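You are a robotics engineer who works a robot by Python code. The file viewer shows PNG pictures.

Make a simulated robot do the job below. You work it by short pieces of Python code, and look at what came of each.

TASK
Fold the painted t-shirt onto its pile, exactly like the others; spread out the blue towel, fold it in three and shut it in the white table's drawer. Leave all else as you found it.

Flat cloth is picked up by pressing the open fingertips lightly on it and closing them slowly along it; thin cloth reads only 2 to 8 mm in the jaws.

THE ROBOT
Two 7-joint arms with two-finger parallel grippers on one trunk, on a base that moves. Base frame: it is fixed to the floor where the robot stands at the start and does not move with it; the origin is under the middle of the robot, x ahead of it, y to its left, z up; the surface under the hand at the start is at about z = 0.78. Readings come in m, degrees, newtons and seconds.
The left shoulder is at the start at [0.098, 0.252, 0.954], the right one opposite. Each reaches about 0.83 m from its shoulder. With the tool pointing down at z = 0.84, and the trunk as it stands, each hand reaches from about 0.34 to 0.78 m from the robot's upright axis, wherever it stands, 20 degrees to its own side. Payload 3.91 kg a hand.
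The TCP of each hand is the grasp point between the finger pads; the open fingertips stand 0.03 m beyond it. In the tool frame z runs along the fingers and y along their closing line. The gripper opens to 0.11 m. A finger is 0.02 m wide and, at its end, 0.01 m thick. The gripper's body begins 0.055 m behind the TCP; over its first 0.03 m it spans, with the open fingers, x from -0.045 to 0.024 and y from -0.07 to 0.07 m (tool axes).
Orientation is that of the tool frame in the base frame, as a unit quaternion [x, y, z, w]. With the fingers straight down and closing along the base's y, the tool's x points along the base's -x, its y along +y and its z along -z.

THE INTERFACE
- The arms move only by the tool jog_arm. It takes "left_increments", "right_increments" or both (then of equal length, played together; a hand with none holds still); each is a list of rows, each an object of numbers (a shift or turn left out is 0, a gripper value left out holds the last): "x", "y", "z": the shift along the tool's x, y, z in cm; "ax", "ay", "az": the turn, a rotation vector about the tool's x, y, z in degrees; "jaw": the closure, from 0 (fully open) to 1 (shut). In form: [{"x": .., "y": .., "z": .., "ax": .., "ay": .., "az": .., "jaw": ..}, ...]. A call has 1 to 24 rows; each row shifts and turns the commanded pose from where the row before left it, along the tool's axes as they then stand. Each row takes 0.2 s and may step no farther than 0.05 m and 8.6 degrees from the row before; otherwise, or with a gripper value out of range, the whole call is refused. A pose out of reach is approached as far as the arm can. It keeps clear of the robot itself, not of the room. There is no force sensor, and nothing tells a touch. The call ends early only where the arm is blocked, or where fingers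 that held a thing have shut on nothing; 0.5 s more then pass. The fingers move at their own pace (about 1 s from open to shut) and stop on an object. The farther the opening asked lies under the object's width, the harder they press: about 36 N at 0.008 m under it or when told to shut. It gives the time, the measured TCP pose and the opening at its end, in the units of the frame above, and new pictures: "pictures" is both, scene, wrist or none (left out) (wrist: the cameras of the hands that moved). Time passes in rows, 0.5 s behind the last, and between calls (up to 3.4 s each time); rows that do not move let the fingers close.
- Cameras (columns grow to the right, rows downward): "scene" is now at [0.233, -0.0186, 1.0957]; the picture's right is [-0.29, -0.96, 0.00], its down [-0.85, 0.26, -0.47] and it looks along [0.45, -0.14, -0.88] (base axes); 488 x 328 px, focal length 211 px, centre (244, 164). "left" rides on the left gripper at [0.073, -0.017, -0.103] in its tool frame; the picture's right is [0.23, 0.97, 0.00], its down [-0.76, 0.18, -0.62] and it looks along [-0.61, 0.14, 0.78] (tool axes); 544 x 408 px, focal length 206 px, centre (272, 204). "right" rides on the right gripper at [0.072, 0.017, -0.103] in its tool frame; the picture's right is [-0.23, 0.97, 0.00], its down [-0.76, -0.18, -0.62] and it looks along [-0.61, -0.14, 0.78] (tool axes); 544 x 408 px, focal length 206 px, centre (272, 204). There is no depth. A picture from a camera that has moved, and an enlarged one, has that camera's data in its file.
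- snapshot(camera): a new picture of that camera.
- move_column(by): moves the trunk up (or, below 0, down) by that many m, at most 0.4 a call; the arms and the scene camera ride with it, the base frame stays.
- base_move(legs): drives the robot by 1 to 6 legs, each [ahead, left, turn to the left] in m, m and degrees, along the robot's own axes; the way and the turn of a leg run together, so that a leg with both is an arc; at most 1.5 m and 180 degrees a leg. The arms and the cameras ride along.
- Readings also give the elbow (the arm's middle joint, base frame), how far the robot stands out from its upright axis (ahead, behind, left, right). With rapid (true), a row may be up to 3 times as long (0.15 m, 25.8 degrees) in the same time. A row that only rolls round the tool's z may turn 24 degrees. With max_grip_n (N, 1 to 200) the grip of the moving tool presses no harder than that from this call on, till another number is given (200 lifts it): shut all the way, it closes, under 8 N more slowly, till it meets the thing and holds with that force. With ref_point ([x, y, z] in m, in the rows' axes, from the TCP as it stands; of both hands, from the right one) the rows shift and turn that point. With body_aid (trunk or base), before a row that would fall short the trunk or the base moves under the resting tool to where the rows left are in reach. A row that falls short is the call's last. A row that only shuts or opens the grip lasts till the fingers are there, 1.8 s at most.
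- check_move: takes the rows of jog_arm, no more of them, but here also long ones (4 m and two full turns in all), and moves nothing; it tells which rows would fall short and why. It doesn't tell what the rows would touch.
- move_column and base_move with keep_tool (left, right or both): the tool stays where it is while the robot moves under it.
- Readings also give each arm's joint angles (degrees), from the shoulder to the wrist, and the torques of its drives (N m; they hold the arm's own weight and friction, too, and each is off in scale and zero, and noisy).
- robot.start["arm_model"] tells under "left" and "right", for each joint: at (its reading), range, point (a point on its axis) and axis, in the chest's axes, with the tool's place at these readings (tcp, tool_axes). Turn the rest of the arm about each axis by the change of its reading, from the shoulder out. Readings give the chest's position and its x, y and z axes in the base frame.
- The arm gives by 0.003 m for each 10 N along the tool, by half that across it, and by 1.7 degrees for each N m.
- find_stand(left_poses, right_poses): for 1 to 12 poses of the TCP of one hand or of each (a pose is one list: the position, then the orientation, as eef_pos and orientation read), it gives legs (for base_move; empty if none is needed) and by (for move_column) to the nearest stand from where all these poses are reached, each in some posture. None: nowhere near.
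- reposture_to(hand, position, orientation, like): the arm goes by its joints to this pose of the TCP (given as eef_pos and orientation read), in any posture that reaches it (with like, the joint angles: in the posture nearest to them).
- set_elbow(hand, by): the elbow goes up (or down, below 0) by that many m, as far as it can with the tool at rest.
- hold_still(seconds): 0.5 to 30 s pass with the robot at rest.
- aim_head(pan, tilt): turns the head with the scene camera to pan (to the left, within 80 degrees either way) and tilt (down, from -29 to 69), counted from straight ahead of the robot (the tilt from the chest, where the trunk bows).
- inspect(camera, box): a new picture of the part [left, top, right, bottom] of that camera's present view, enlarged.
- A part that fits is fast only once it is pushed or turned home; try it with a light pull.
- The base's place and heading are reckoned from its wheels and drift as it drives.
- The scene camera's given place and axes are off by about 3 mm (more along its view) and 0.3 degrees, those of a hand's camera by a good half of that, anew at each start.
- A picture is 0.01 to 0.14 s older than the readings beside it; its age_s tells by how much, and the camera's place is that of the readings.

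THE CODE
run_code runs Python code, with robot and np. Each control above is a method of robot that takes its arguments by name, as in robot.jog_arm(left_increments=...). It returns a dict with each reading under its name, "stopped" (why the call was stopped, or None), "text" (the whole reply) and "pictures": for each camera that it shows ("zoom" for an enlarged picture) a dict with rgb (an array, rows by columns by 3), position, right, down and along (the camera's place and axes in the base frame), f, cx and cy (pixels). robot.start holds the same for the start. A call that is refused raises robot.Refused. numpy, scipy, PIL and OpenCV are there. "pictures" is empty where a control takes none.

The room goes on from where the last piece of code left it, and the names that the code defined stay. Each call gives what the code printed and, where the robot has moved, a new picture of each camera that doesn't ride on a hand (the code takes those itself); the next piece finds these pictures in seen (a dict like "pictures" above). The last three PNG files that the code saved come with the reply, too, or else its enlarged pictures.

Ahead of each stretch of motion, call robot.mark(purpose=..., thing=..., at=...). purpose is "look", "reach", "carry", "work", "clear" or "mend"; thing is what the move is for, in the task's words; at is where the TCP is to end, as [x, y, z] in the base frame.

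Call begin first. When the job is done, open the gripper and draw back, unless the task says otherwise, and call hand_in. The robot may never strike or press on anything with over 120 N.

Request:
begin()

```text
The code runs in /workdir/runs/start0.
time: 0.0
left_eef_pos: [0.587, 0.101, 0.8771]
left_orientation: [0.004, 1.0, -0.001, -0.003]
left_grip_width: 0.11
left_joint angles: [140.3, 22.2, -88.5, 81.3, 100.5, -97.6, 59.5]
left_joint torques: [22.18, -1.44, 7.01, 0.3, -0.17, -0.09, 0.09]
left_elbow: [0.4099, 0.35, 1.0211]
right_eef_pos: [0.4853, -0.3157, 0.8344]
right_orientation: [-0.003, 1.0, -0.003, -0.002]
right_grip_width: 0.11
right_joint angles: [135.0, 62.9, -85.7, 114.0, 97.0, -98.5, 51.3]
right_joint torques: [12.58, -0.82, 5.16, -1.12, 0.04, -0.02, -0.04]
right_elbow: [0.2749, -0.5351, 0.9768]
trunk travel left (down, up): [-0.213, 0.301]
robot x, y, heading: [-0.002, -0.0054, 0.0]
stands out: [0.64, 0.32, 0.42, 0.6]
chest position: [0.0822, -0.0001, 0.9665]
chest axes: [[0.7855, 0.0, -0.6189], [0.0, 1.0, 0.0], [0.6189, 0.0, 0.7855]]
head pan, tilt: [-16.9, 62.1]
at 0 s; pictures: scene
```

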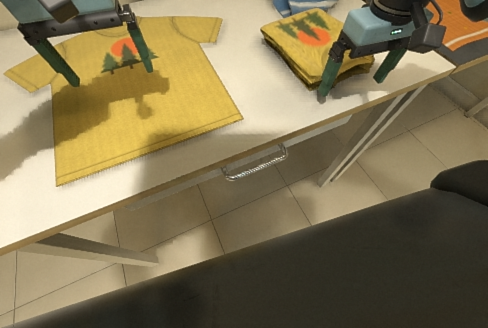

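```python
from PIL import Image
import numpy as np, json
def save(p,name,sc=2):
    im=Image.fromarray(np.asarray(p['rgb']).astype('uint8'))
    im=im.resize((int(im.width*sc),int(im.height*sc)),Image.LANCZOS); im.save(name)
print(robot.start.keys())
print(robot.start['arm_model'])
P={}
for c in ['scene','left','right']:
    r=robot.snapshot(camera=c); p=r['pictures'][c]; P[c]=p; save(p,c+'.png')
    print({k:v for k,v in p.items() if k!='rgb'})
print([m for m in dir(robot) if not m.startswith('_')])
```

```text
dict_keys(['stopped', 'text', 'time', 'left_eef_pos', 'left_orientation', 'left_grip_width', 'left_joint angles', 'left_joint torques', 'left_elbow', 'right_eef_pos', 'right_orientation', 'right_grip_width', 'right_joint angles', 'right_joint torques', 'right_elbow', 'trunk travel left (down, up)', 'robot x, y, heading', 'stands out', 'chest position', 'chest axes', 'head pan, tilt', 'pictures', 'arm_model'])
{'left': {'at': [140.28, 22.17, -88.55, 81.32, 100.49, -97.58, 59.53], 'range': [[-66.0, 170.0], [-23.0, 147.0], [-147.0, 147.0], [2.0, 144.0], [-164.0, 164.0], [-115.0, 115.0], [-172.0, 172.0]], 'point': [[0.02, 0.182, 0.0], [0.02, 0.252, 0.0], [0.0791, 0.2897, 0.0711], [0.2236, 0.3498, 0.2463], [0.2705, 0.2808, 0.3063], [0.3349, 0.1015, 0.3921], [0.3687, 0.1014, 0.3487]], 'axis': [[0.0, -1.0, 0.0], [-0.7692, 0.0, 0.639], [-0.5918, -0.3773, -0.7123], [0.7751, -0.0235, -0.6315], [-0.3083, 0.8582, -0.4104], [-0.6835, -0.4999, -0.532], [-0.6152, 0.0022, 0.7883]], 'slides': [False, False, False, False, False, False, False], 'tcp': [0.4518, 0.1011, 0.2423], 'tool_axes': [[-0.7883, 0.0084, -0.6152], [0.008, 1.0, 0.0034], [0.6152, -0.0022, -0.7883]]}, 'right': {'at': [135.0, 62.9, -85.73, 114.02, 97.04, -98.49, 51.3], 'range': [[-66.0, 170.0], [-23.0, 147.0], [-147.0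, 147.0], [2.0, 144.0], [-164.0, 164.0], [-115.0, 115.0], [-172.0, 172.0]], 'point': [[0.02, -0.182, 0.0], [0.02, -0.252, 0.0], [0.0522, -0.3409, 0.0322], [0.1445, -0.5346, 0.1276], [0.1991, -0.4771, 0.1929], [0.2814, -0.3147, 0.2954], [0.3153, -0.315, 0.252]], 'axis': [[0.0, -1.0, 0.0], [0.7071, 0.0, -0.7071], [0.3221, -0.8902, 0.3221], [-0.752, -0.0339, 0.6583], [0.3941, 0.7773, 0.4903], [0.6165, -0.6193, 0.4863], [0.616, -0.0054, -0.7877]], 'slides': [False, False, False, False, False, False, False], 'tcp': [0.3984, -0.3157, 0.1457], 'tool_axes': [[-0.7878, -0.0077, -0.6159], [-0.0027, 1.0, -0.009], [0.616, -0.0054, -0.7877]]}}
{'position': array([ 0.233 , -0.0186,  1.0957]), 'right': array([-0.2904, -0.9569,  0.    ]), 'down': array([-0.8454,  0.2566, -0.4684]), 'along': array([ 0.4482, -0.1361, -0.8835]), 'f': 211.2, 'cx': 244.0, 'cy': 164.0, 'age_s': 0.049}
{'position': array([0.5151, 0.0843, 0.9818]), 'right': array([-0.2199,  0.9755, -0.0015]), 'down': array([0.7664, 0.1737, 0.6185]), 'along': array([ 0.6035,  0.1349, -0.7859]), 'f': 206.3, 'cx': 272.0, 'cy': 204.0, 'age_s': 0.025}
{'position': array([ 0.4129, -0.2987,  0.9381]), 'right': array([ 0.219 ,  0.9758, -0.0065]), 'down': array([ 0.7659, -0.1677,  0.6207]), 'along': array([ 0.6045, -0.1409, -0.784 ]), 'f': 206.3, 'cx': 272.0, 'cy': 204.0, 'age_s': 0.036}
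['Refused', 'start']
at 0 s; pictures: scene.png, left.png, right.png
```

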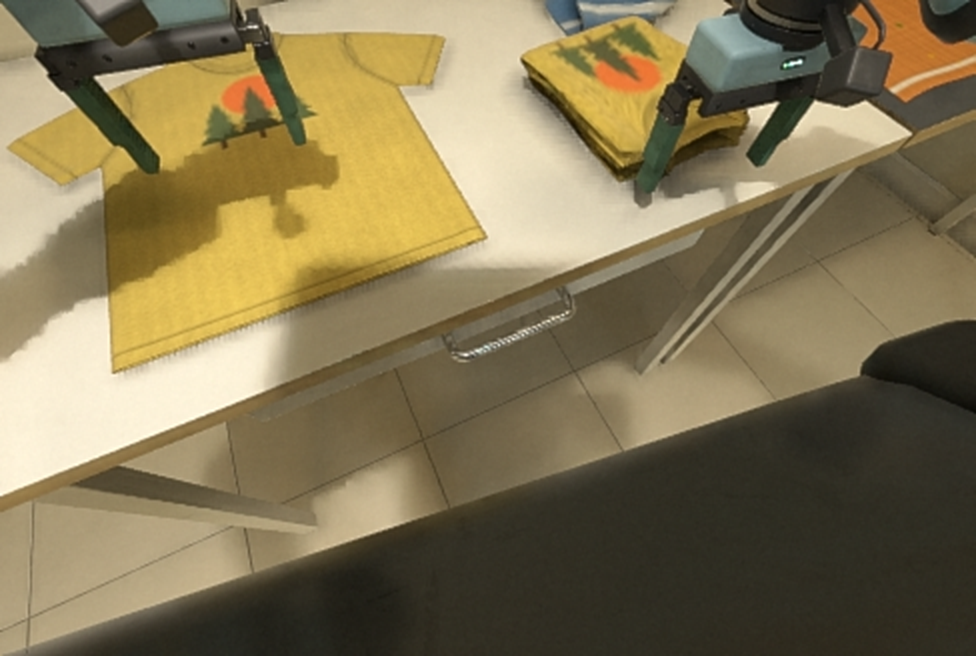

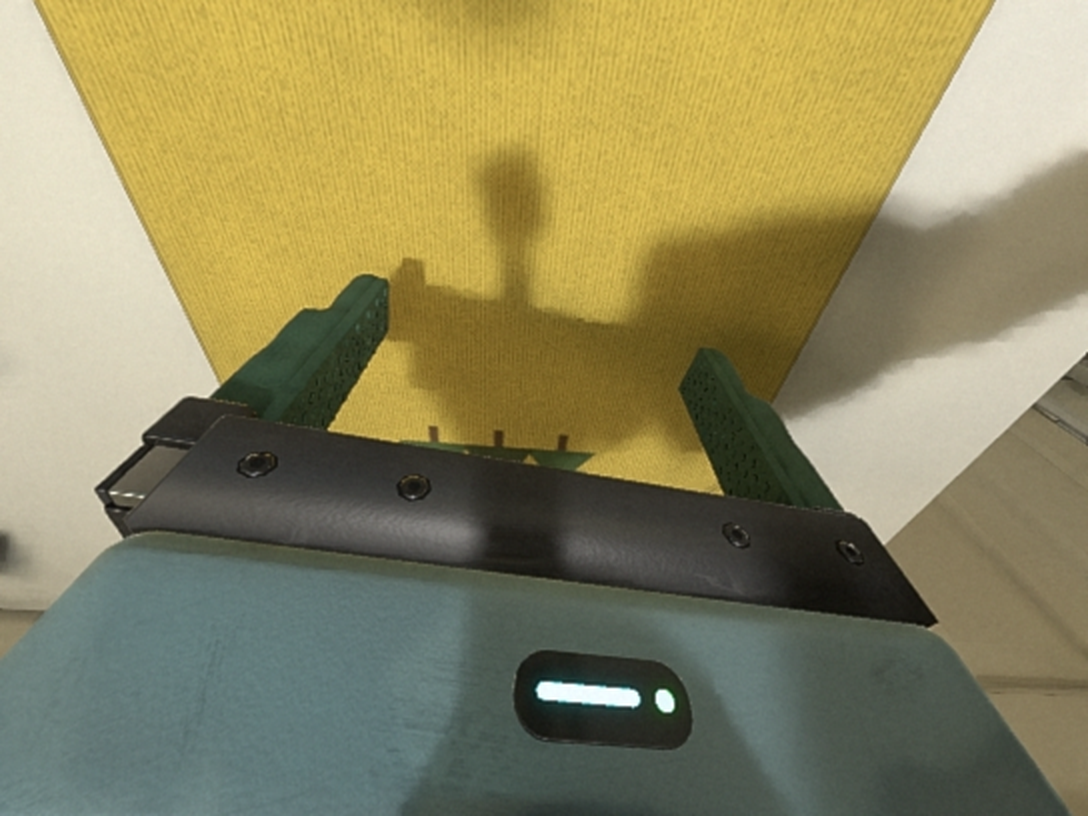

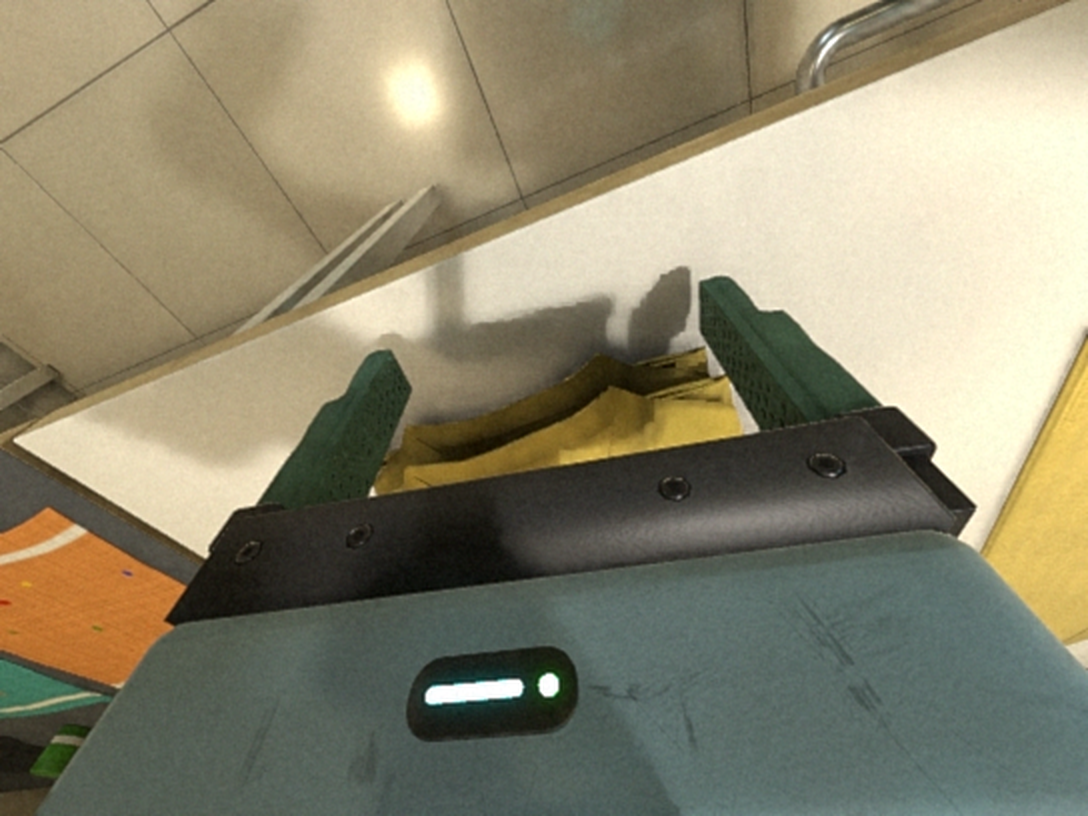

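```python
robot.mark(purpose="look",thing="the table with t-shirt, pile and blue towel",at=[0.587,0.101,0.877])
r=robot.aim_head(pan=-15,tilt=35); print(r['text'])
p=r['pictures']['scene']; S1=p; save(p,'s1.png',3)
print({k:v for k,v in p.items() if k!='rgb'})
```

```text
time: 1.3
left_eef_pos: [0.587, 0.101, 0.8771]
left_orientation: [0.004, 1.0, -0.001, -0.003]
left_grip_width: 0.11
left_joint angles: [140.3, 22.2, -88.5, 81.3, 100.5, -97.6, 59.5]
left_joint torques: [22.09, -0.9, 6.36, 0.66, -0.24, -0.04, 0.06]
left_elbow: [0.4099, 0.35, 1.0211]
right_eef_pos: [0.4853, -0.3157, 0.8344]
right_orientation: [-0.003, 1.0, -0.003, -0.002]
right_grip_width: 0.11
right_joint angles: [135.0, 62.9, -85.7, 114.0, 97.0, -98.5, 51.3]
right_joint torques: [12.73, -0.47, 5.34, -1.03, 0.02, 0.0, -0.02]
right_elbow: [0.2749, -0.5351, 0.9768]
trunk travel left (down, up): [-0.213, 0.301]
robot x, y, heading: [-0.002, -0.0054, 0.0]
stands out: [0.64, 0.32, 0.42, 0.6]
chest position: [0.0822, -0.0001, 0.9665]
chest axes: [[0.7855, 0.0, -0.6189], [0.0, 1.0, 0.0], [0.6189, 0.0, 0.7855]]
head pan, tilt: [-15.0, 35.0]
{'position': array([ 0.2566, -0.0227,  1.1324]), 'right': array([-0.2584, -0.966 ,  0.    ]), 'down': array([-0.5541,  0.1482, -0.8192]), 'along': array([ 0.7914, -0.2117, -0.5735]), 'f': 211.2, 'cx': 244.0, 'cy': 164.0, 'age_s': 0.026}
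at 1 s; pictures: scene, s1.png
```

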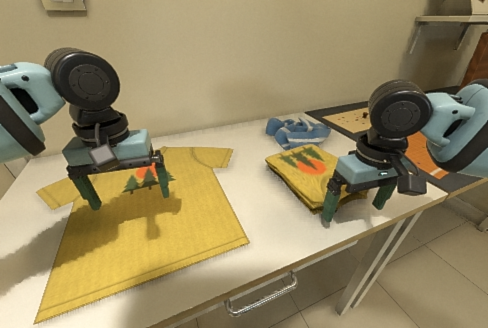

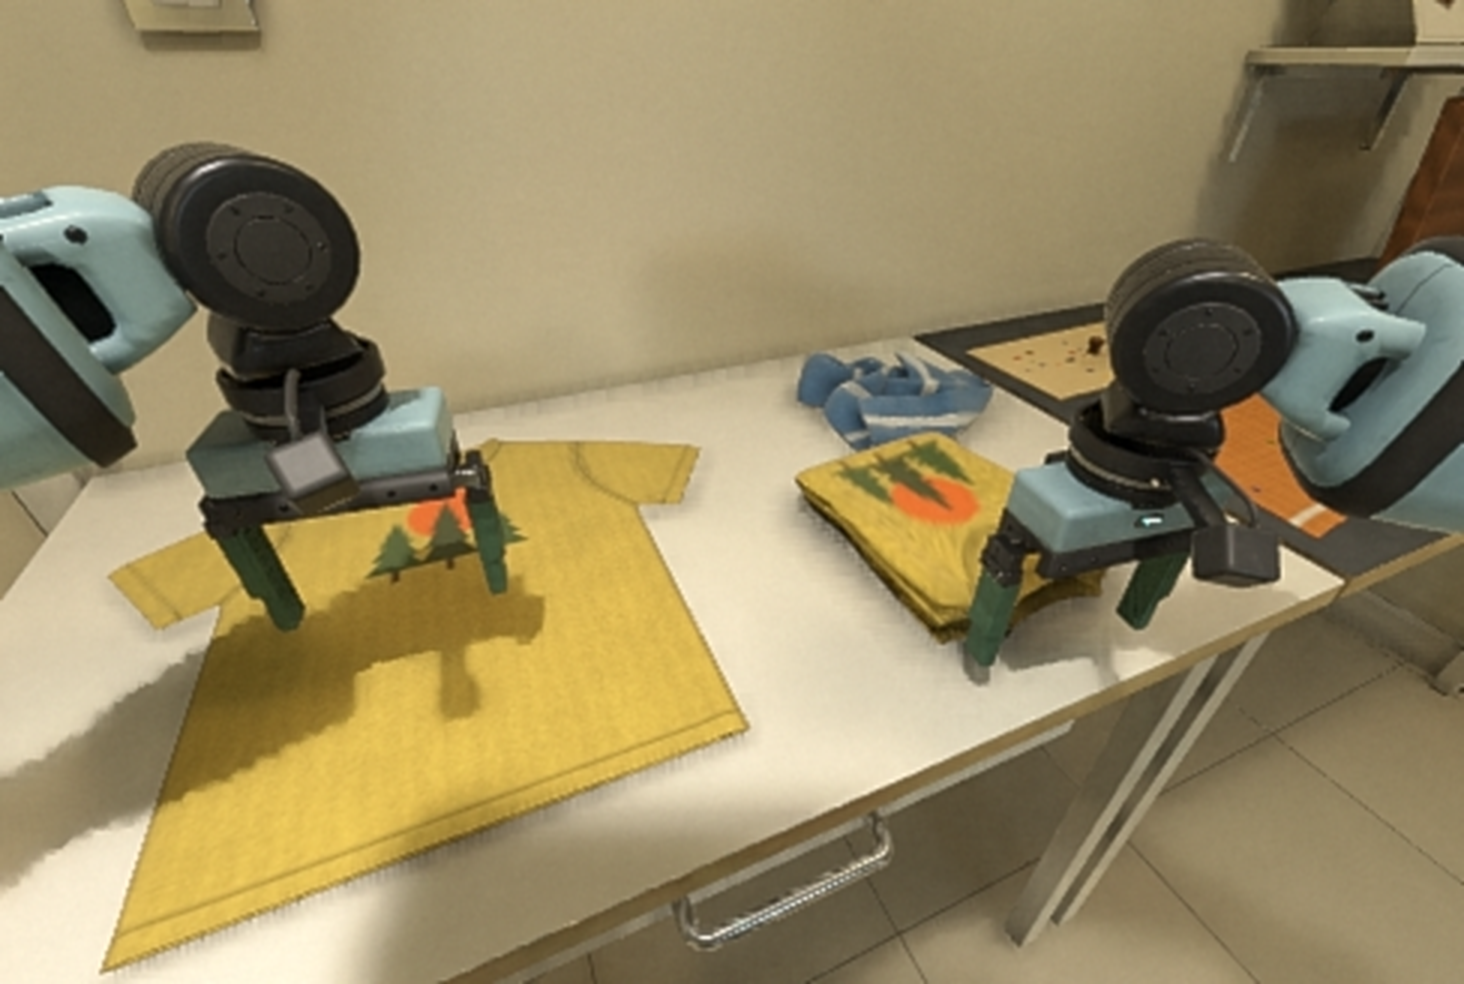

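```python
r=robot.inspect(camera='scene',box=[255,130,375,225]); Z1=r['pictures']['zoom']; print(Z1['rgb'].shape,{k:v for k,v in Z1.items() if k!='rgb'}); save(Z1,'z1.png',2)
r=robot.inspect(camera='scene',box=[255,100,345,160]); Z2=r['pictures']['zoom']; save(Z2,'z2.png',2)
def ray(p,u,v):
    d=p['along']+p['right']*(u-p['cx'])/p['f']+p['down']*(v-p['cy'])/p['f']; return np.array(p['position']),d
def bp(p,u,v,z=0.78):
    o,d=ray(p,u,v); return o+d*(z-o[2])/d[2]
def proj(p,X):
    d=np.asarray(X)-p['position']; w=d@p['along']
    return np.stack([p['cx']+p['f']*(d@p['right'])/w, p['cy']+p['f']*(d@p['down'])/w],-1)
import cv2
from PIL import ImageDraw
def ortho(p,x0=0.3,x1=1.05,y0=-0.75,y1=0.6,z=0.78,ppm=1000,name=None,grid=0.05):
    xs=np.arange(x1,x0,-1/ppm); ys=np.arange(y1,y0,-1/ppm)
    X,Y=np.meshgrid(xs,ys,indexing='ij')
    W=np.stack([X,Y,np.full_like(X,z)],-1)
    uv=proj(p,W).astype('float32')
    bad=((W-p['position'])@p['along'])<=0.001
    uv[bad]=-10
    im=cv2.remap(np.asarray(p['rgb']).astype('uint8'),uv[...,0]-0.5,uv[...,1]-0.5,cv2.INTER_CUBIC)
    I=Image.fromarray(im); d=ImageDraw.Draw(I,'RGBA')
    if grid:
        for x in np.arange(np.ceil(x0/grid)*grid,x1,grid):
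            r_=(x1-x)*ppm; d.line([0,r_,I.width,r_],fill=(0,0,255,50)); d.text((2,r_),'%.2f'%x,fill=(255,0,0,255))
        for y in np.arange(np.ceil(y0/grid)*grid,y1,grid):
            c=(y1-y)*ppm; d.line([c,0,c,I.height],fill=(0,0,255,50)); d.text((c+2,2),'%.2f'%y,fill=(255,0,0,255))
    if name: I.save(name)
    return I
ortho(S1,name='o.png')
```

```text
(328, 488, 3) {'position': array([ 0.2566, -0.0227,  1.1324]), 'right': array([-0.2584, -0.966 ,  0.    ]), 'down': array([-0.5541,  0.1482, -0.8192]), 'along': array([ 0.7914, -0.2117, -0.5735]), 'f': 729.0, 'cx': -1.1, 'cy': 117.4, 'age_s': 0.026}
at 1 s; pictures: z1.png, z2.png, o.png
```

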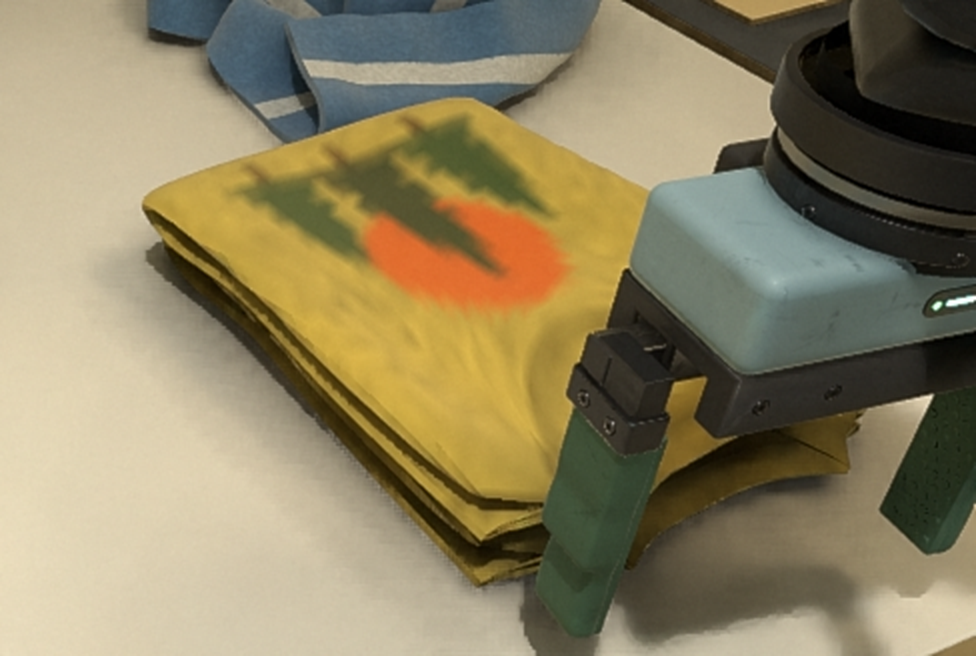

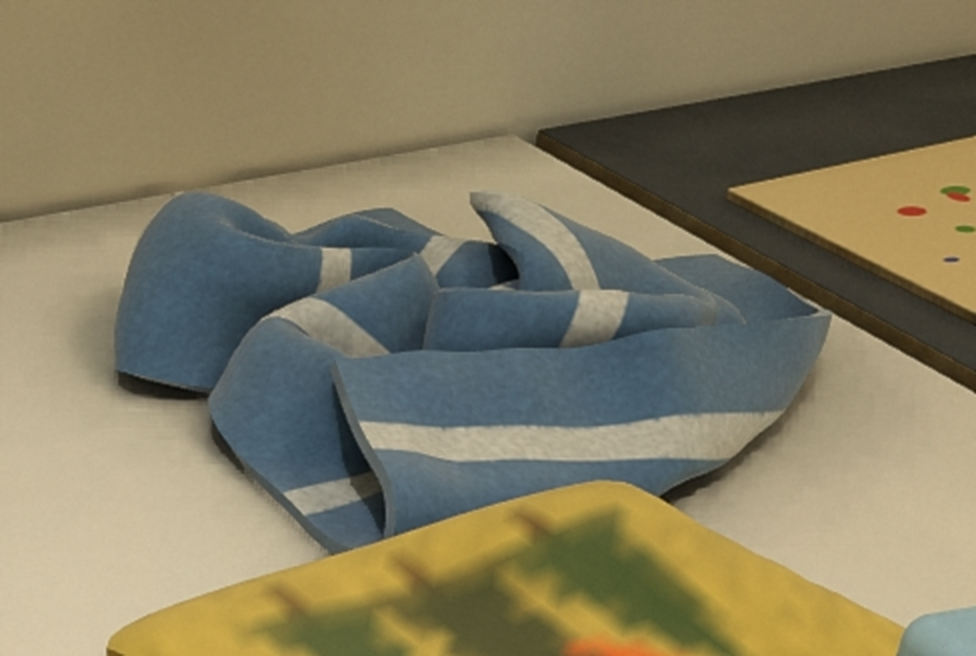

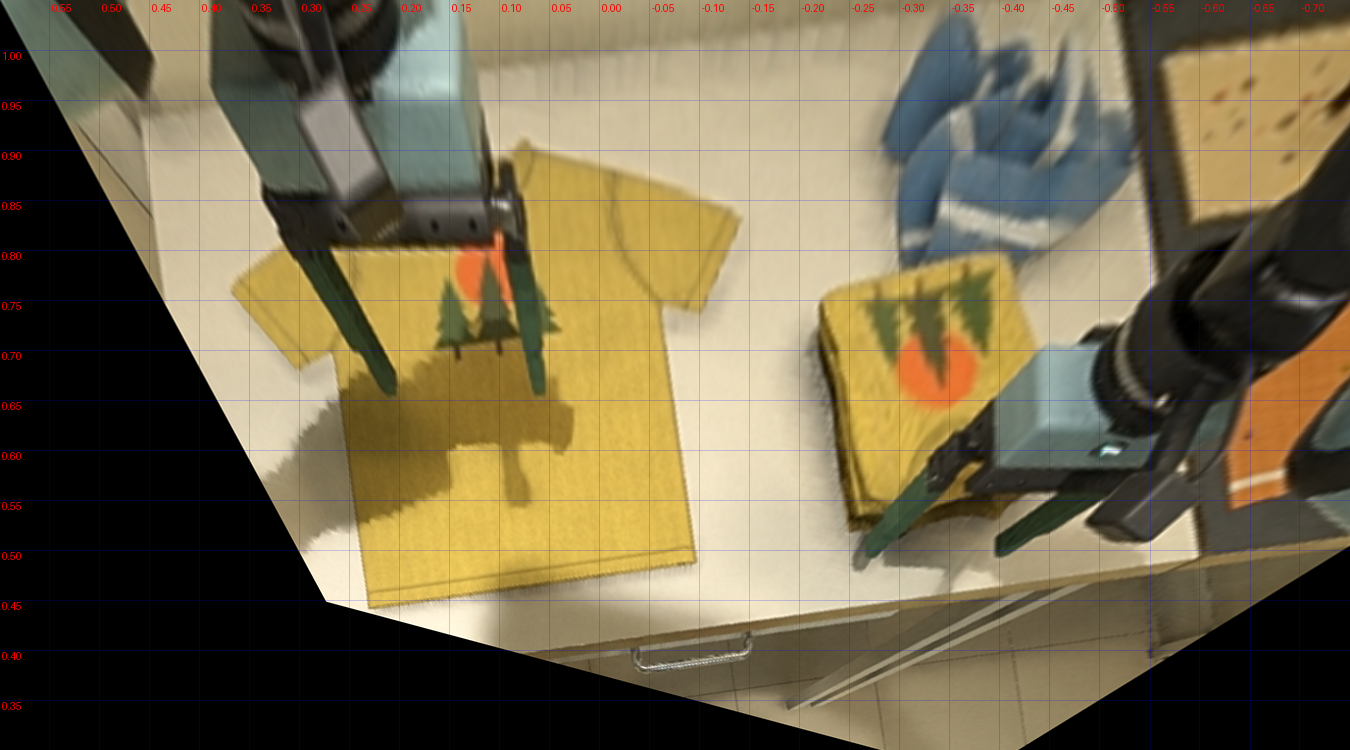

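```python
r=robot.inspect(camera='right',box=[180,150,380,260]); Z=r['pictures']['zoom']; save(Z,'z1.png',2.5)
r=robot.inspect(camera='scene',box=[260,150,335,220]); Z=r['pictures']['zoom']; save(Z,'z2.png',2.5)
r=robot.inspect(camera='scene',box=[110,135,240,215]); Z=r['pictures']['zoom']; save(Z,'z3.png',2.5)
```

```text
at 1 s; pictures: z1.png, z2.png, z3.png
```

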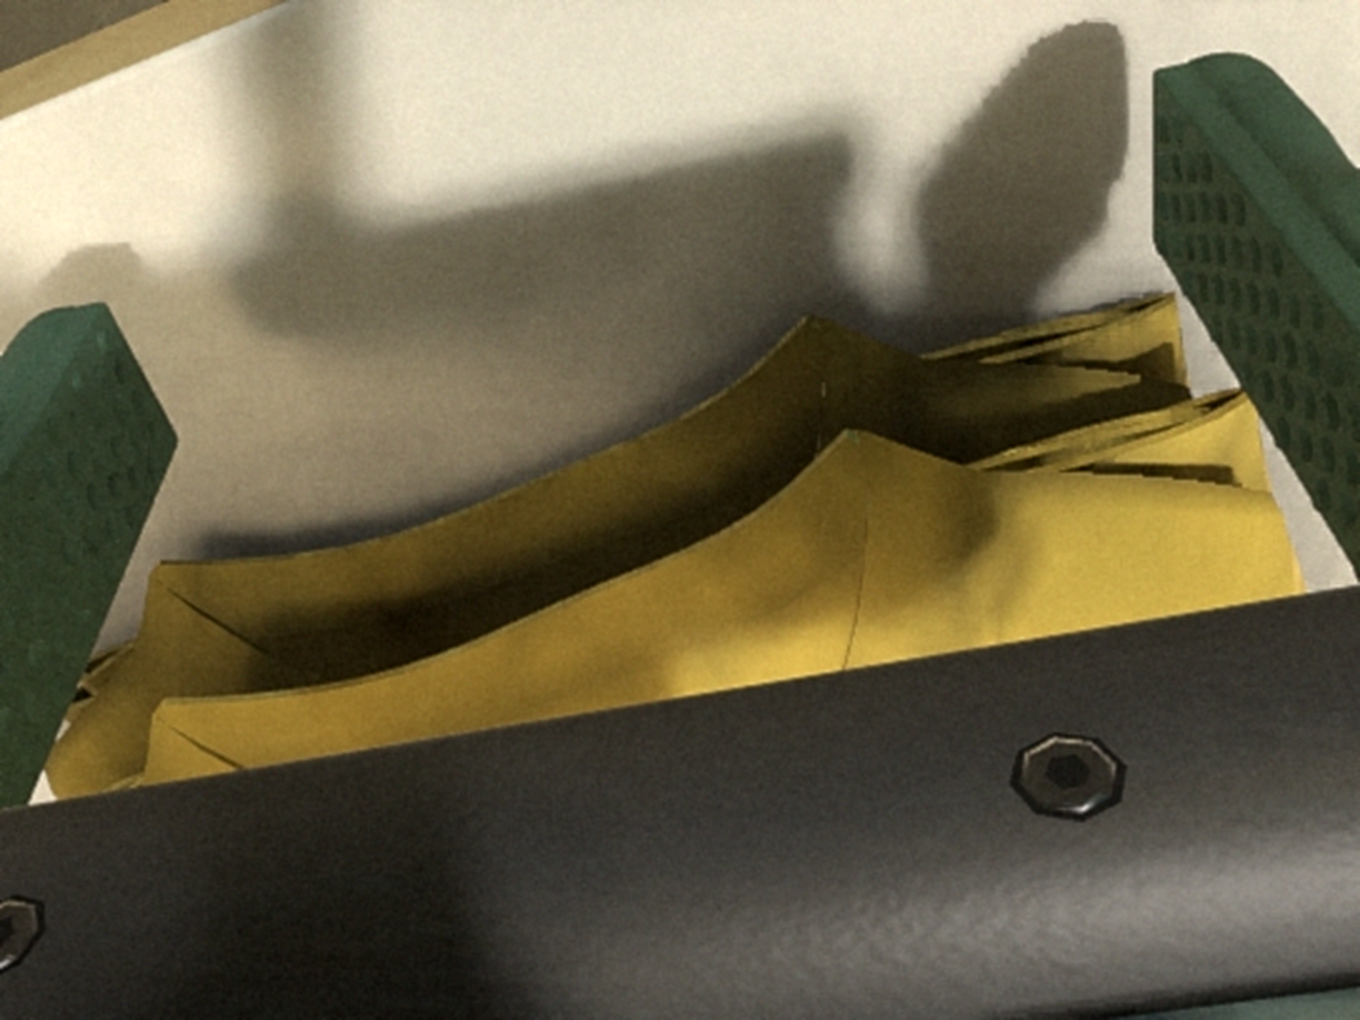

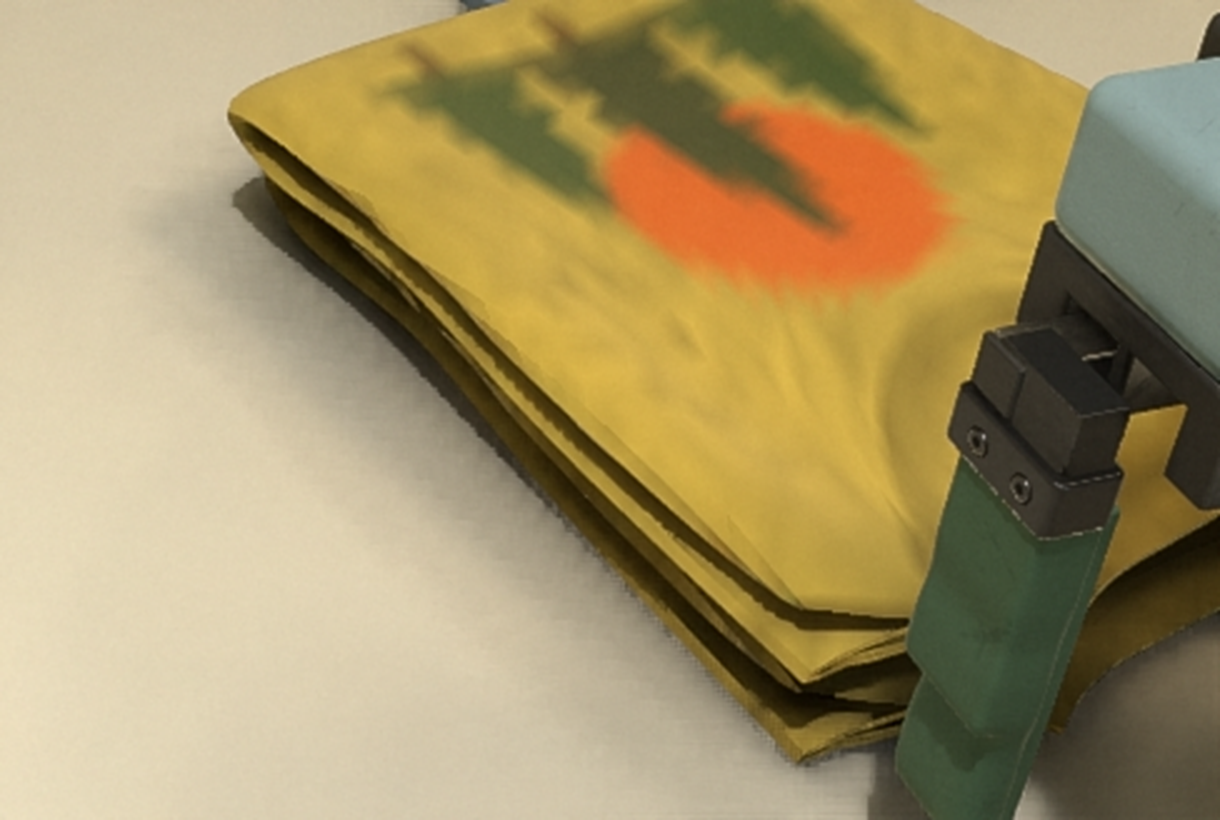

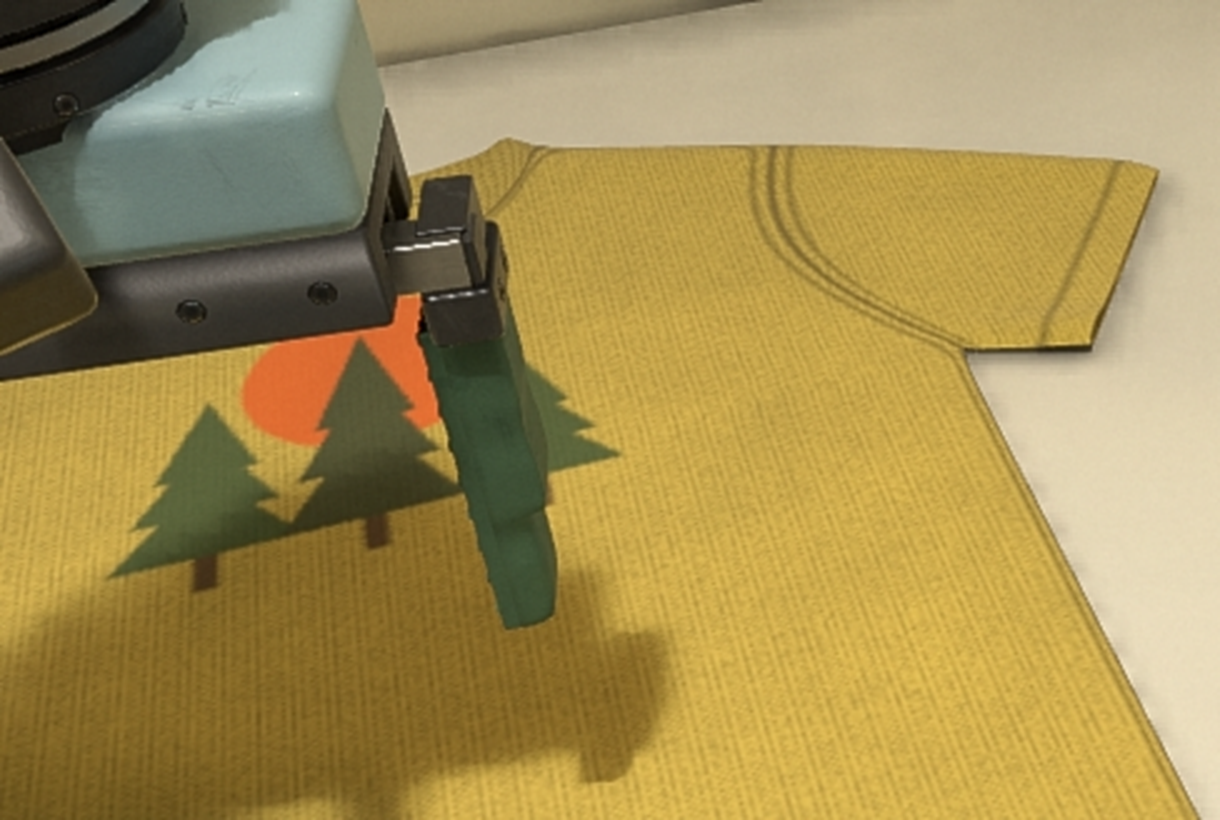

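```python
robot.mark(purpose="look",thing="the neighbouring table, for other shirts and towels",at=[0.4853,-0.3157,0.8344])
r=robot.aim_head(pan=-55,tilt=30); S2=r['pictures']['scene']; save(S2,'s1.png',3)
r=robot.inspect(camera='right',box=[0,200,150,408]); Z=r['pictures']['zoom']; save(Z,'z1.png',2)
```

```text
at 3 s; pictures: scene, s1.png, z1.png
```

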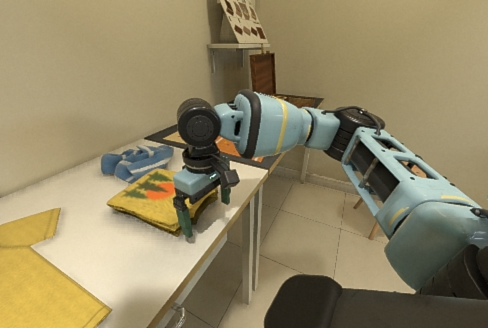

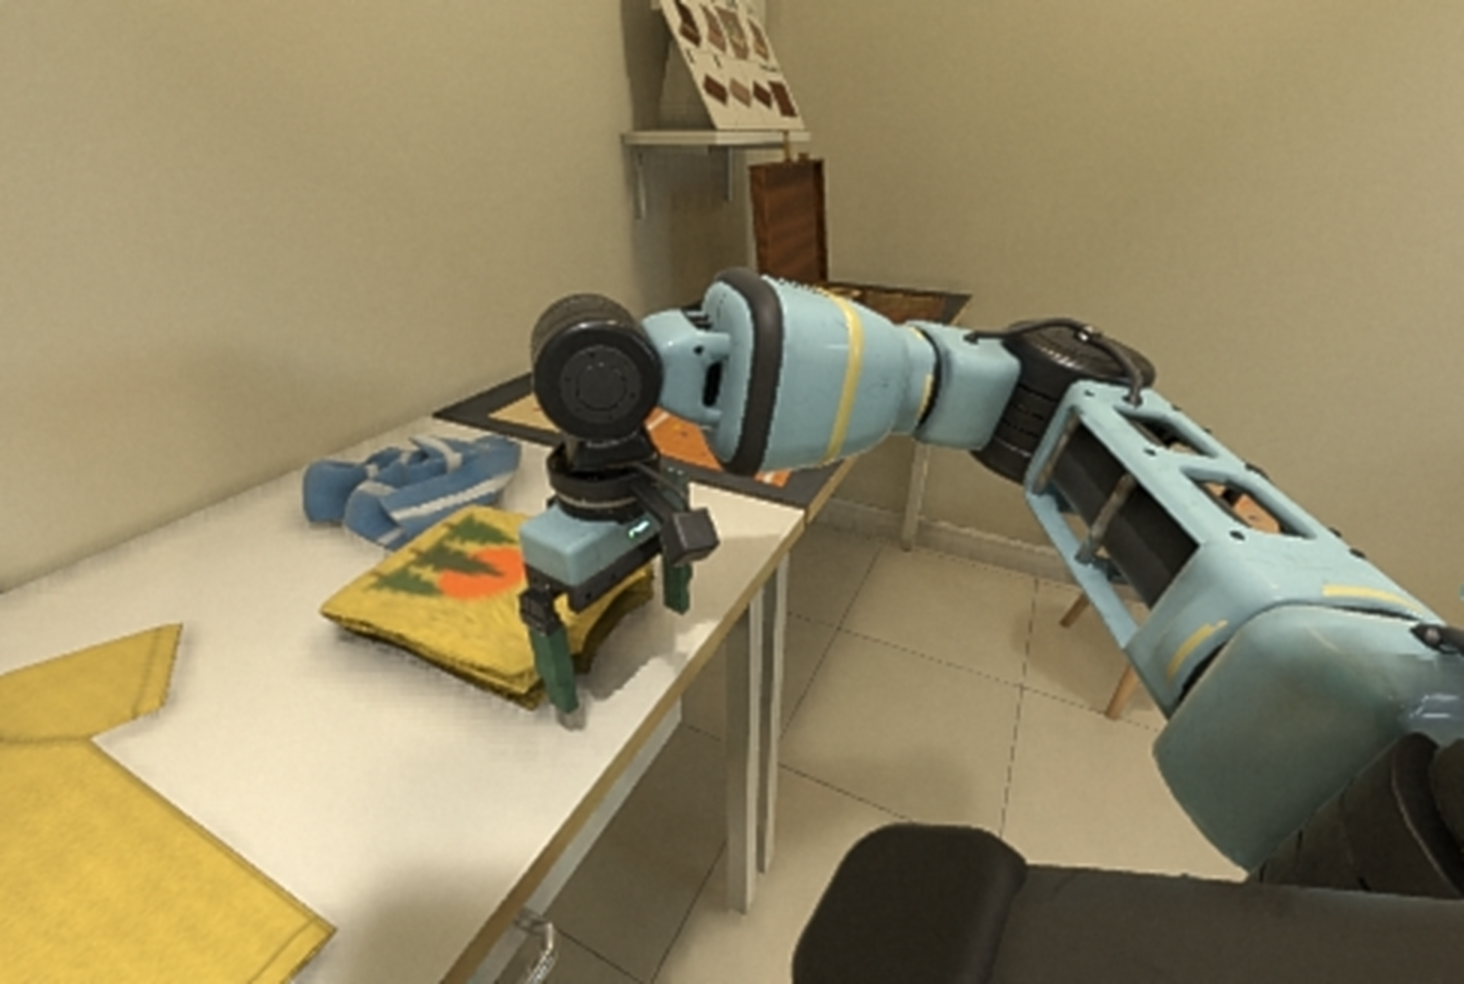

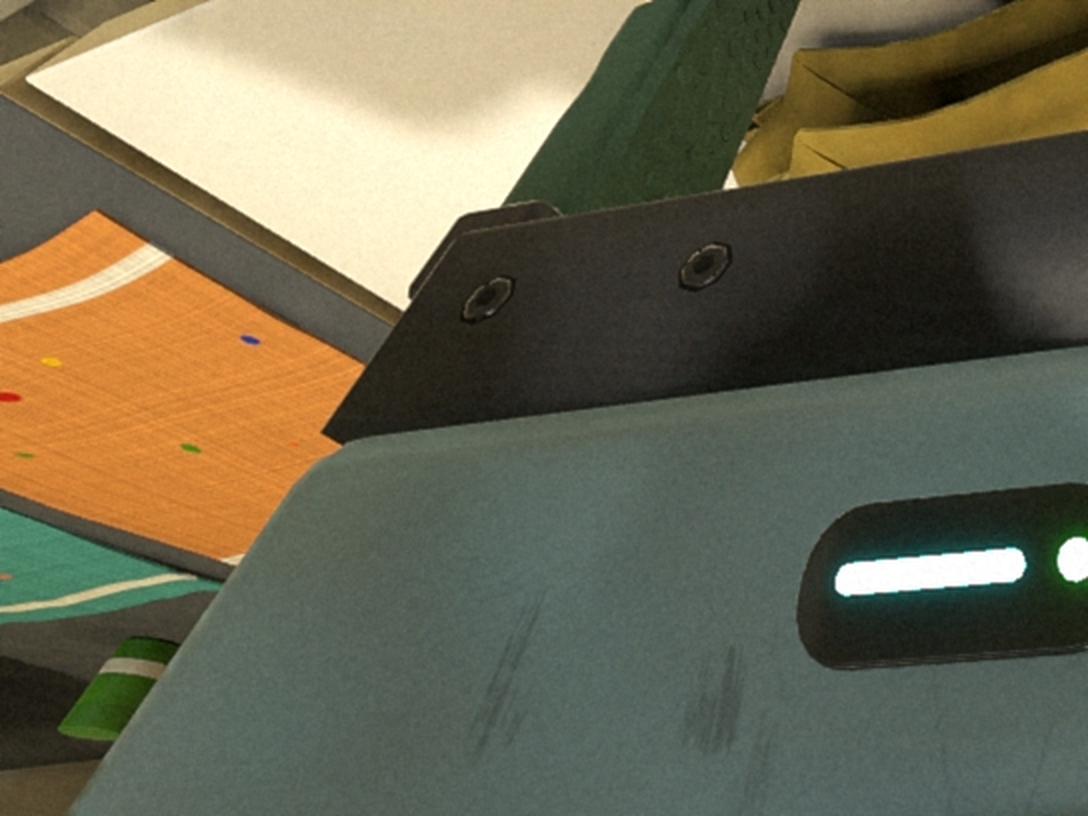

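```python
robot.mark(purpose="look",thing="the painted t-shirt and its pile",at=[0.587,0.101,0.877])
r=robot.aim_head(pan=0,tilt=45); S3=r['pictures']['scene']
def zoom(cam,box):
    return robot.inspect(camera=cam,box=[int(b) for b in box])['pictures']['zoom']
def tiles(cam,W,H,nx,ny):
    out=[]
    for i in range(nx):
        for j in range(ny):
            out.append(zoom(cam,[i*W/nx,j*H/ny,(i+1)*W/nx,(j+1)*H/ny]))
    return out
def warp(p,W):
    uv=proj(p,W).astype('float32'); h,w=p['rgb'].shape[:2]
    ok=(((W-p['position'])@p['along'])>0.001)&(uv[...,0]>=0)&(uv[...,0]<=w)&(uv[...,1]>=0)&(uv[...,1]<=h)
    uv[~ok]=-10
    return cv2.remap(np.asarray(p['rgb']).astype('uint8'),uv[...,0]-0.5,uv[...,1]-0.5,cv2.INTER_CUBIC,borderMode=cv2.BORDER_REPLICATE),ok
T3=tiles('scene',488,328,3,3)
def orth(ps,x0,x1,y0,y1,z=0.78,ppm=1500,name=None,grid=0.05,O=(0,0),ang=0,marks=()):
    if isinstance(ps,dict): ps=[ps]
    xs=x1-(np.arange(int((x1-x0)*ppm))+.5)/ppm; ys=y1-(np.arange(int((y1-y0)*ppm))+.5)/ppm
    A,B=np.meshgrid(xs,ys,indexing='ij'); c,s=np.cos(np.radians(ang)),np.sin(np.radians(ang))
    W=np.stack([O[0]+A*c-B*s,O[1]+A*s+B*c,np.full_like(A,z)],-1)
    out=np.zeros(A.shape+(3,),'uint8')
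    for p in ps:
        im,ok=warp(p,W); out[ok]=im[ok]
    I=Image.fromarray(out); d=ImageDraw.Draw(I,'RGBA')
    if grid:
        for x in np.arange(np.ceil(x0/grid)*grid,x1,grid):
            r_=(x1-x)*ppm; d.line([0,r_,I.width,r_],fill=(0,0,255,55)); d.text((2,r_),'%.2f'%x,fill=(255,0,0,255))
        for y in np.arange(np.ceil(y0/grid)*grid,y1,grid):
            c_=(y1-y)*ppm; d.line([c_,0,c_,I.height],fill=(0,0,255,55)); d.text((c_+2,2),'%.2f'%y,fill=(255,0,0,255))
    for m in marks:
        c_,r_=(y1-m[1])*ppm,(x1-m[0])*ppm; d.ellipse([c_-4,r_-4,c_+4,r_+4],outline=(255,0,255,255),width=2)
    if name: I.save(name)
    return I
orth(T3,0.35,1.0,-0.55,0.45,ppm=1400,name='o1.png')
orth(P['left'],0.35,1.0,-0.55,0.45,ppm=1400,name='o2.png')
orth(P['right'],0.35,1.0,-0.65,0.35,ppm=1400,name='o3.png')
```

```text
at 4 s; pictures: scene, o1.png, o2.png, o3.png
```

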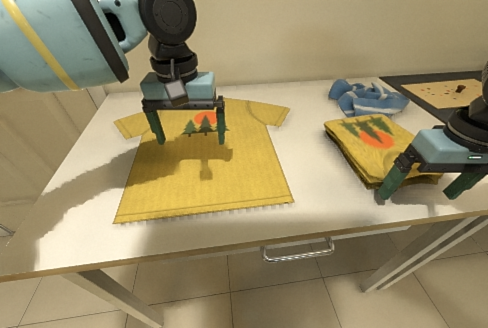

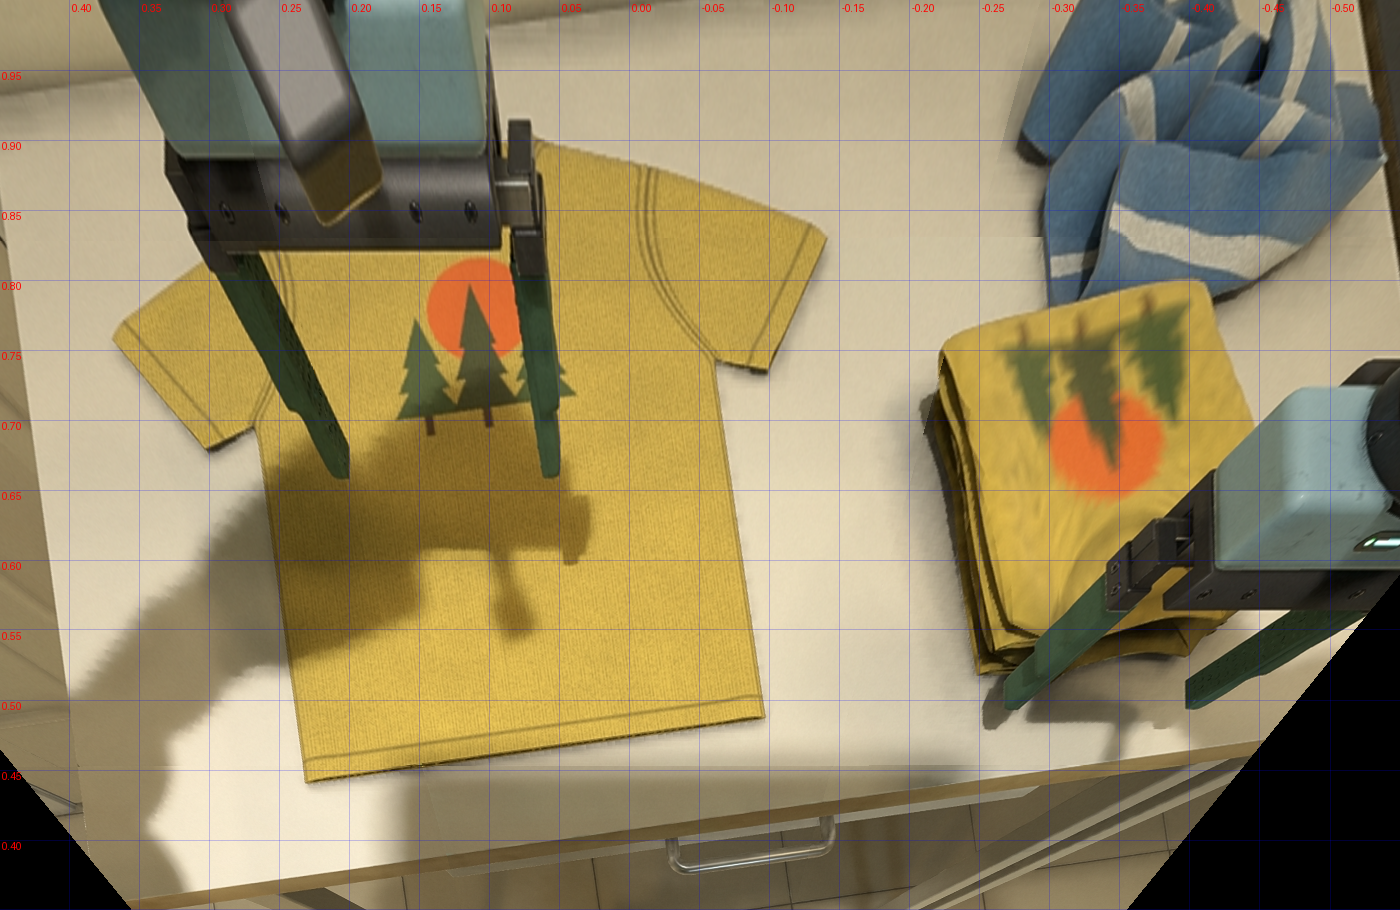

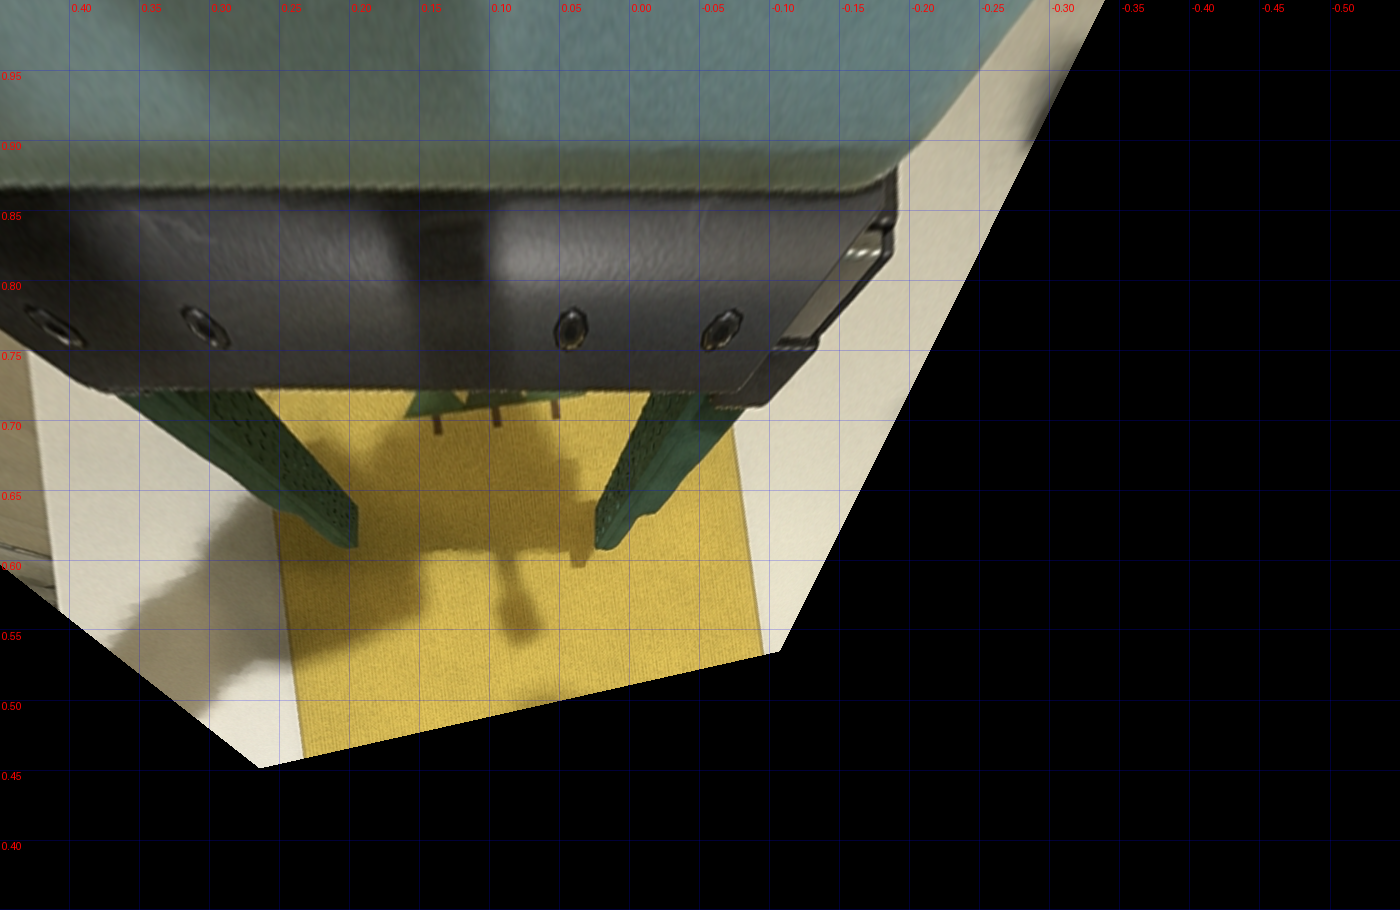

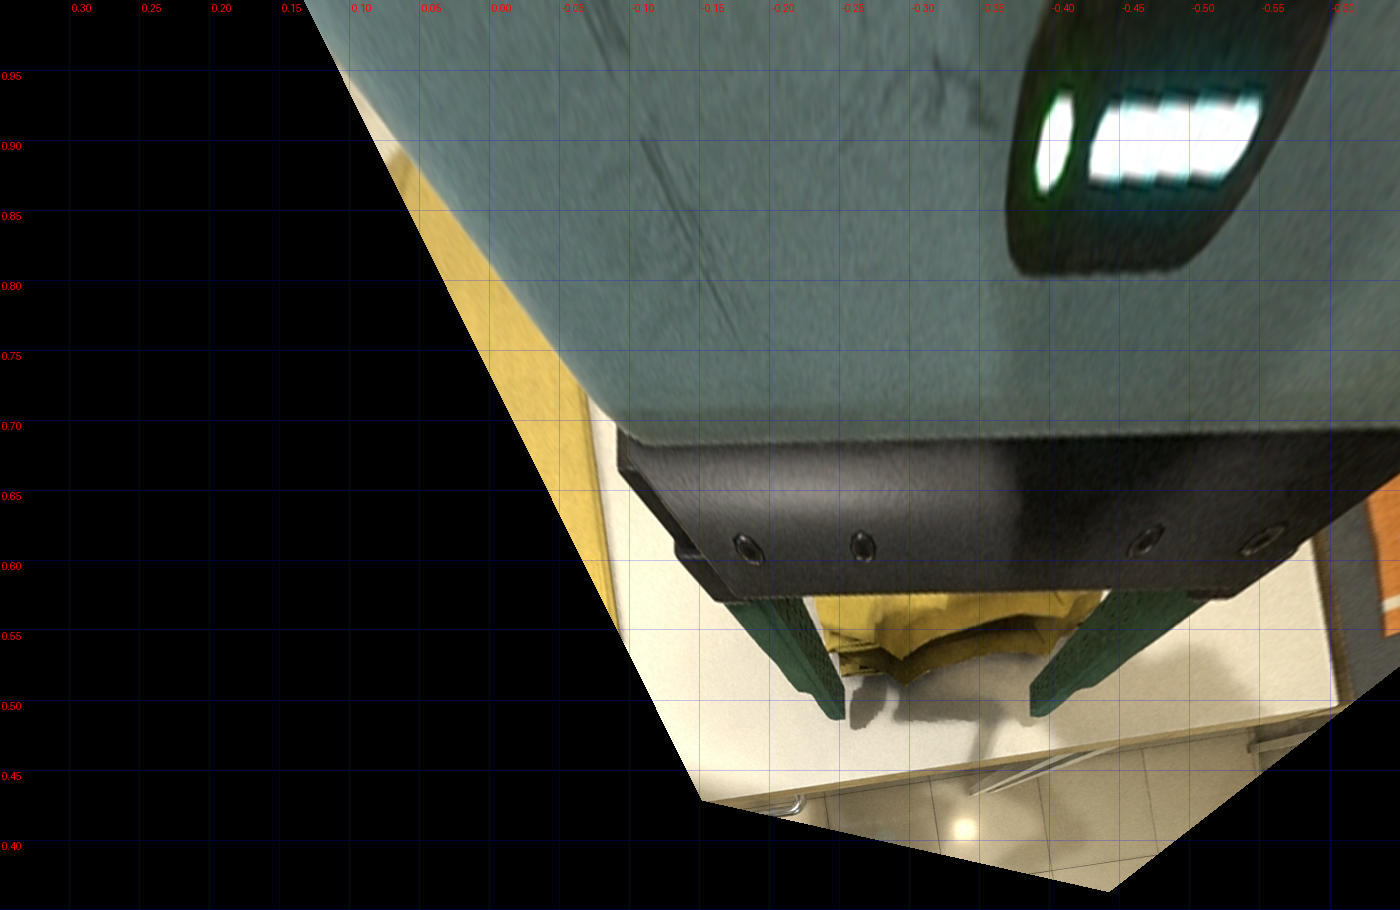

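```python
from scipy.spatial.transform import Rotation as Rot, Slerp
R0=Rot.from_quat([0,1,0,0])
SO=np.array([0.4647,0.0675]); SA=8.07
def sh(a,b,z,O=None,A=None):
    O=SO if O is None else O; A=SA if A is None else A
    c,s=np.cos(np.radians(A)),np.sin(np.radians(A)); return np.array([O[0]+a*c-b*s,O[1]+a*s+b*c,z])
def ori(yaw=0,roll=0,pitch=0,spin=0):
    # yaw: frame heading; roll>0: fingers point to frame's left; pitch>0: fingers point ahead; spin about own axis (ccw from above)
    return Rot.from_euler('z',yaw,degrees=True)*Rot.from_euler('x',roll,degrees=True)*Rot.from_euler('y',-pitch,degrees=True)*Rot.from_euler('z',spin,degrees=True)*R0
def pl(p,R): return [float(v) for v in p]+[float(v) for v in R.as_quat()]
print(ori(0,30).apply([0,0,1]),ori(0,0,30).apply([0,0,1]))
L=[pl(sh(0.025,-0.15,0.81),ori(SA)),pl(sh(0.025,-0.02,0.81),ori(SA,-35)),pl(sh(0.30,0.22,0.81),ori(SA)),pl(sh(0.30,-0.06,0.81),ori(SA,35)),pl(sh(0.39,0.06,0.81),ori(SA,0,0,-90)),pl(sh(0.0,0.06,0.82),ori(SA,0,35,-90))]
Rr=[pl(sh(0.025,0.15,0.81),ori(SA)),pl(sh(0.025,0.02,0.81),ori(SA,35)),pl(sh(0.30,-0.22,0.81),ori(SA)),pl(sh(0.30,0.06,0.81),ori(SA,-35)),pl(sh(0.39,-0.06,0.81),ori(SA,0,0,90)),pl(sh(0.0,-0.06,0.82),ori(SA,0,35,90))]
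print(robot.find_stand(left_poses=L[:4],right_poses=Rr[:4]))
print(robot.find_stand(left_poses=L,right_poses=Rr))
orth(T3,-0.08,0.5,-0.55,0.35,ppm=1500,name='o1.png',O=SO,ang=SA)
orth(T3,0.45,0.8,-0.45,-0.15,z=0.813,ppm=3000,name='o2.png',grid=0.02)
```

```text
[ 0.         0.5       -0.8660254] [ 0.5        0.        -0.8660254]
{'stopped': None, 'text': 'legs: None\nby: None', 'legs': None, 'by': None, 'pictures': {}}
{'stopped': None, 'text': 'legs: None\nby: None', 'legs': None, 'by': None, 'pictures': {}}
at 4 s; pictures: scene, o1.png, o2.png
```

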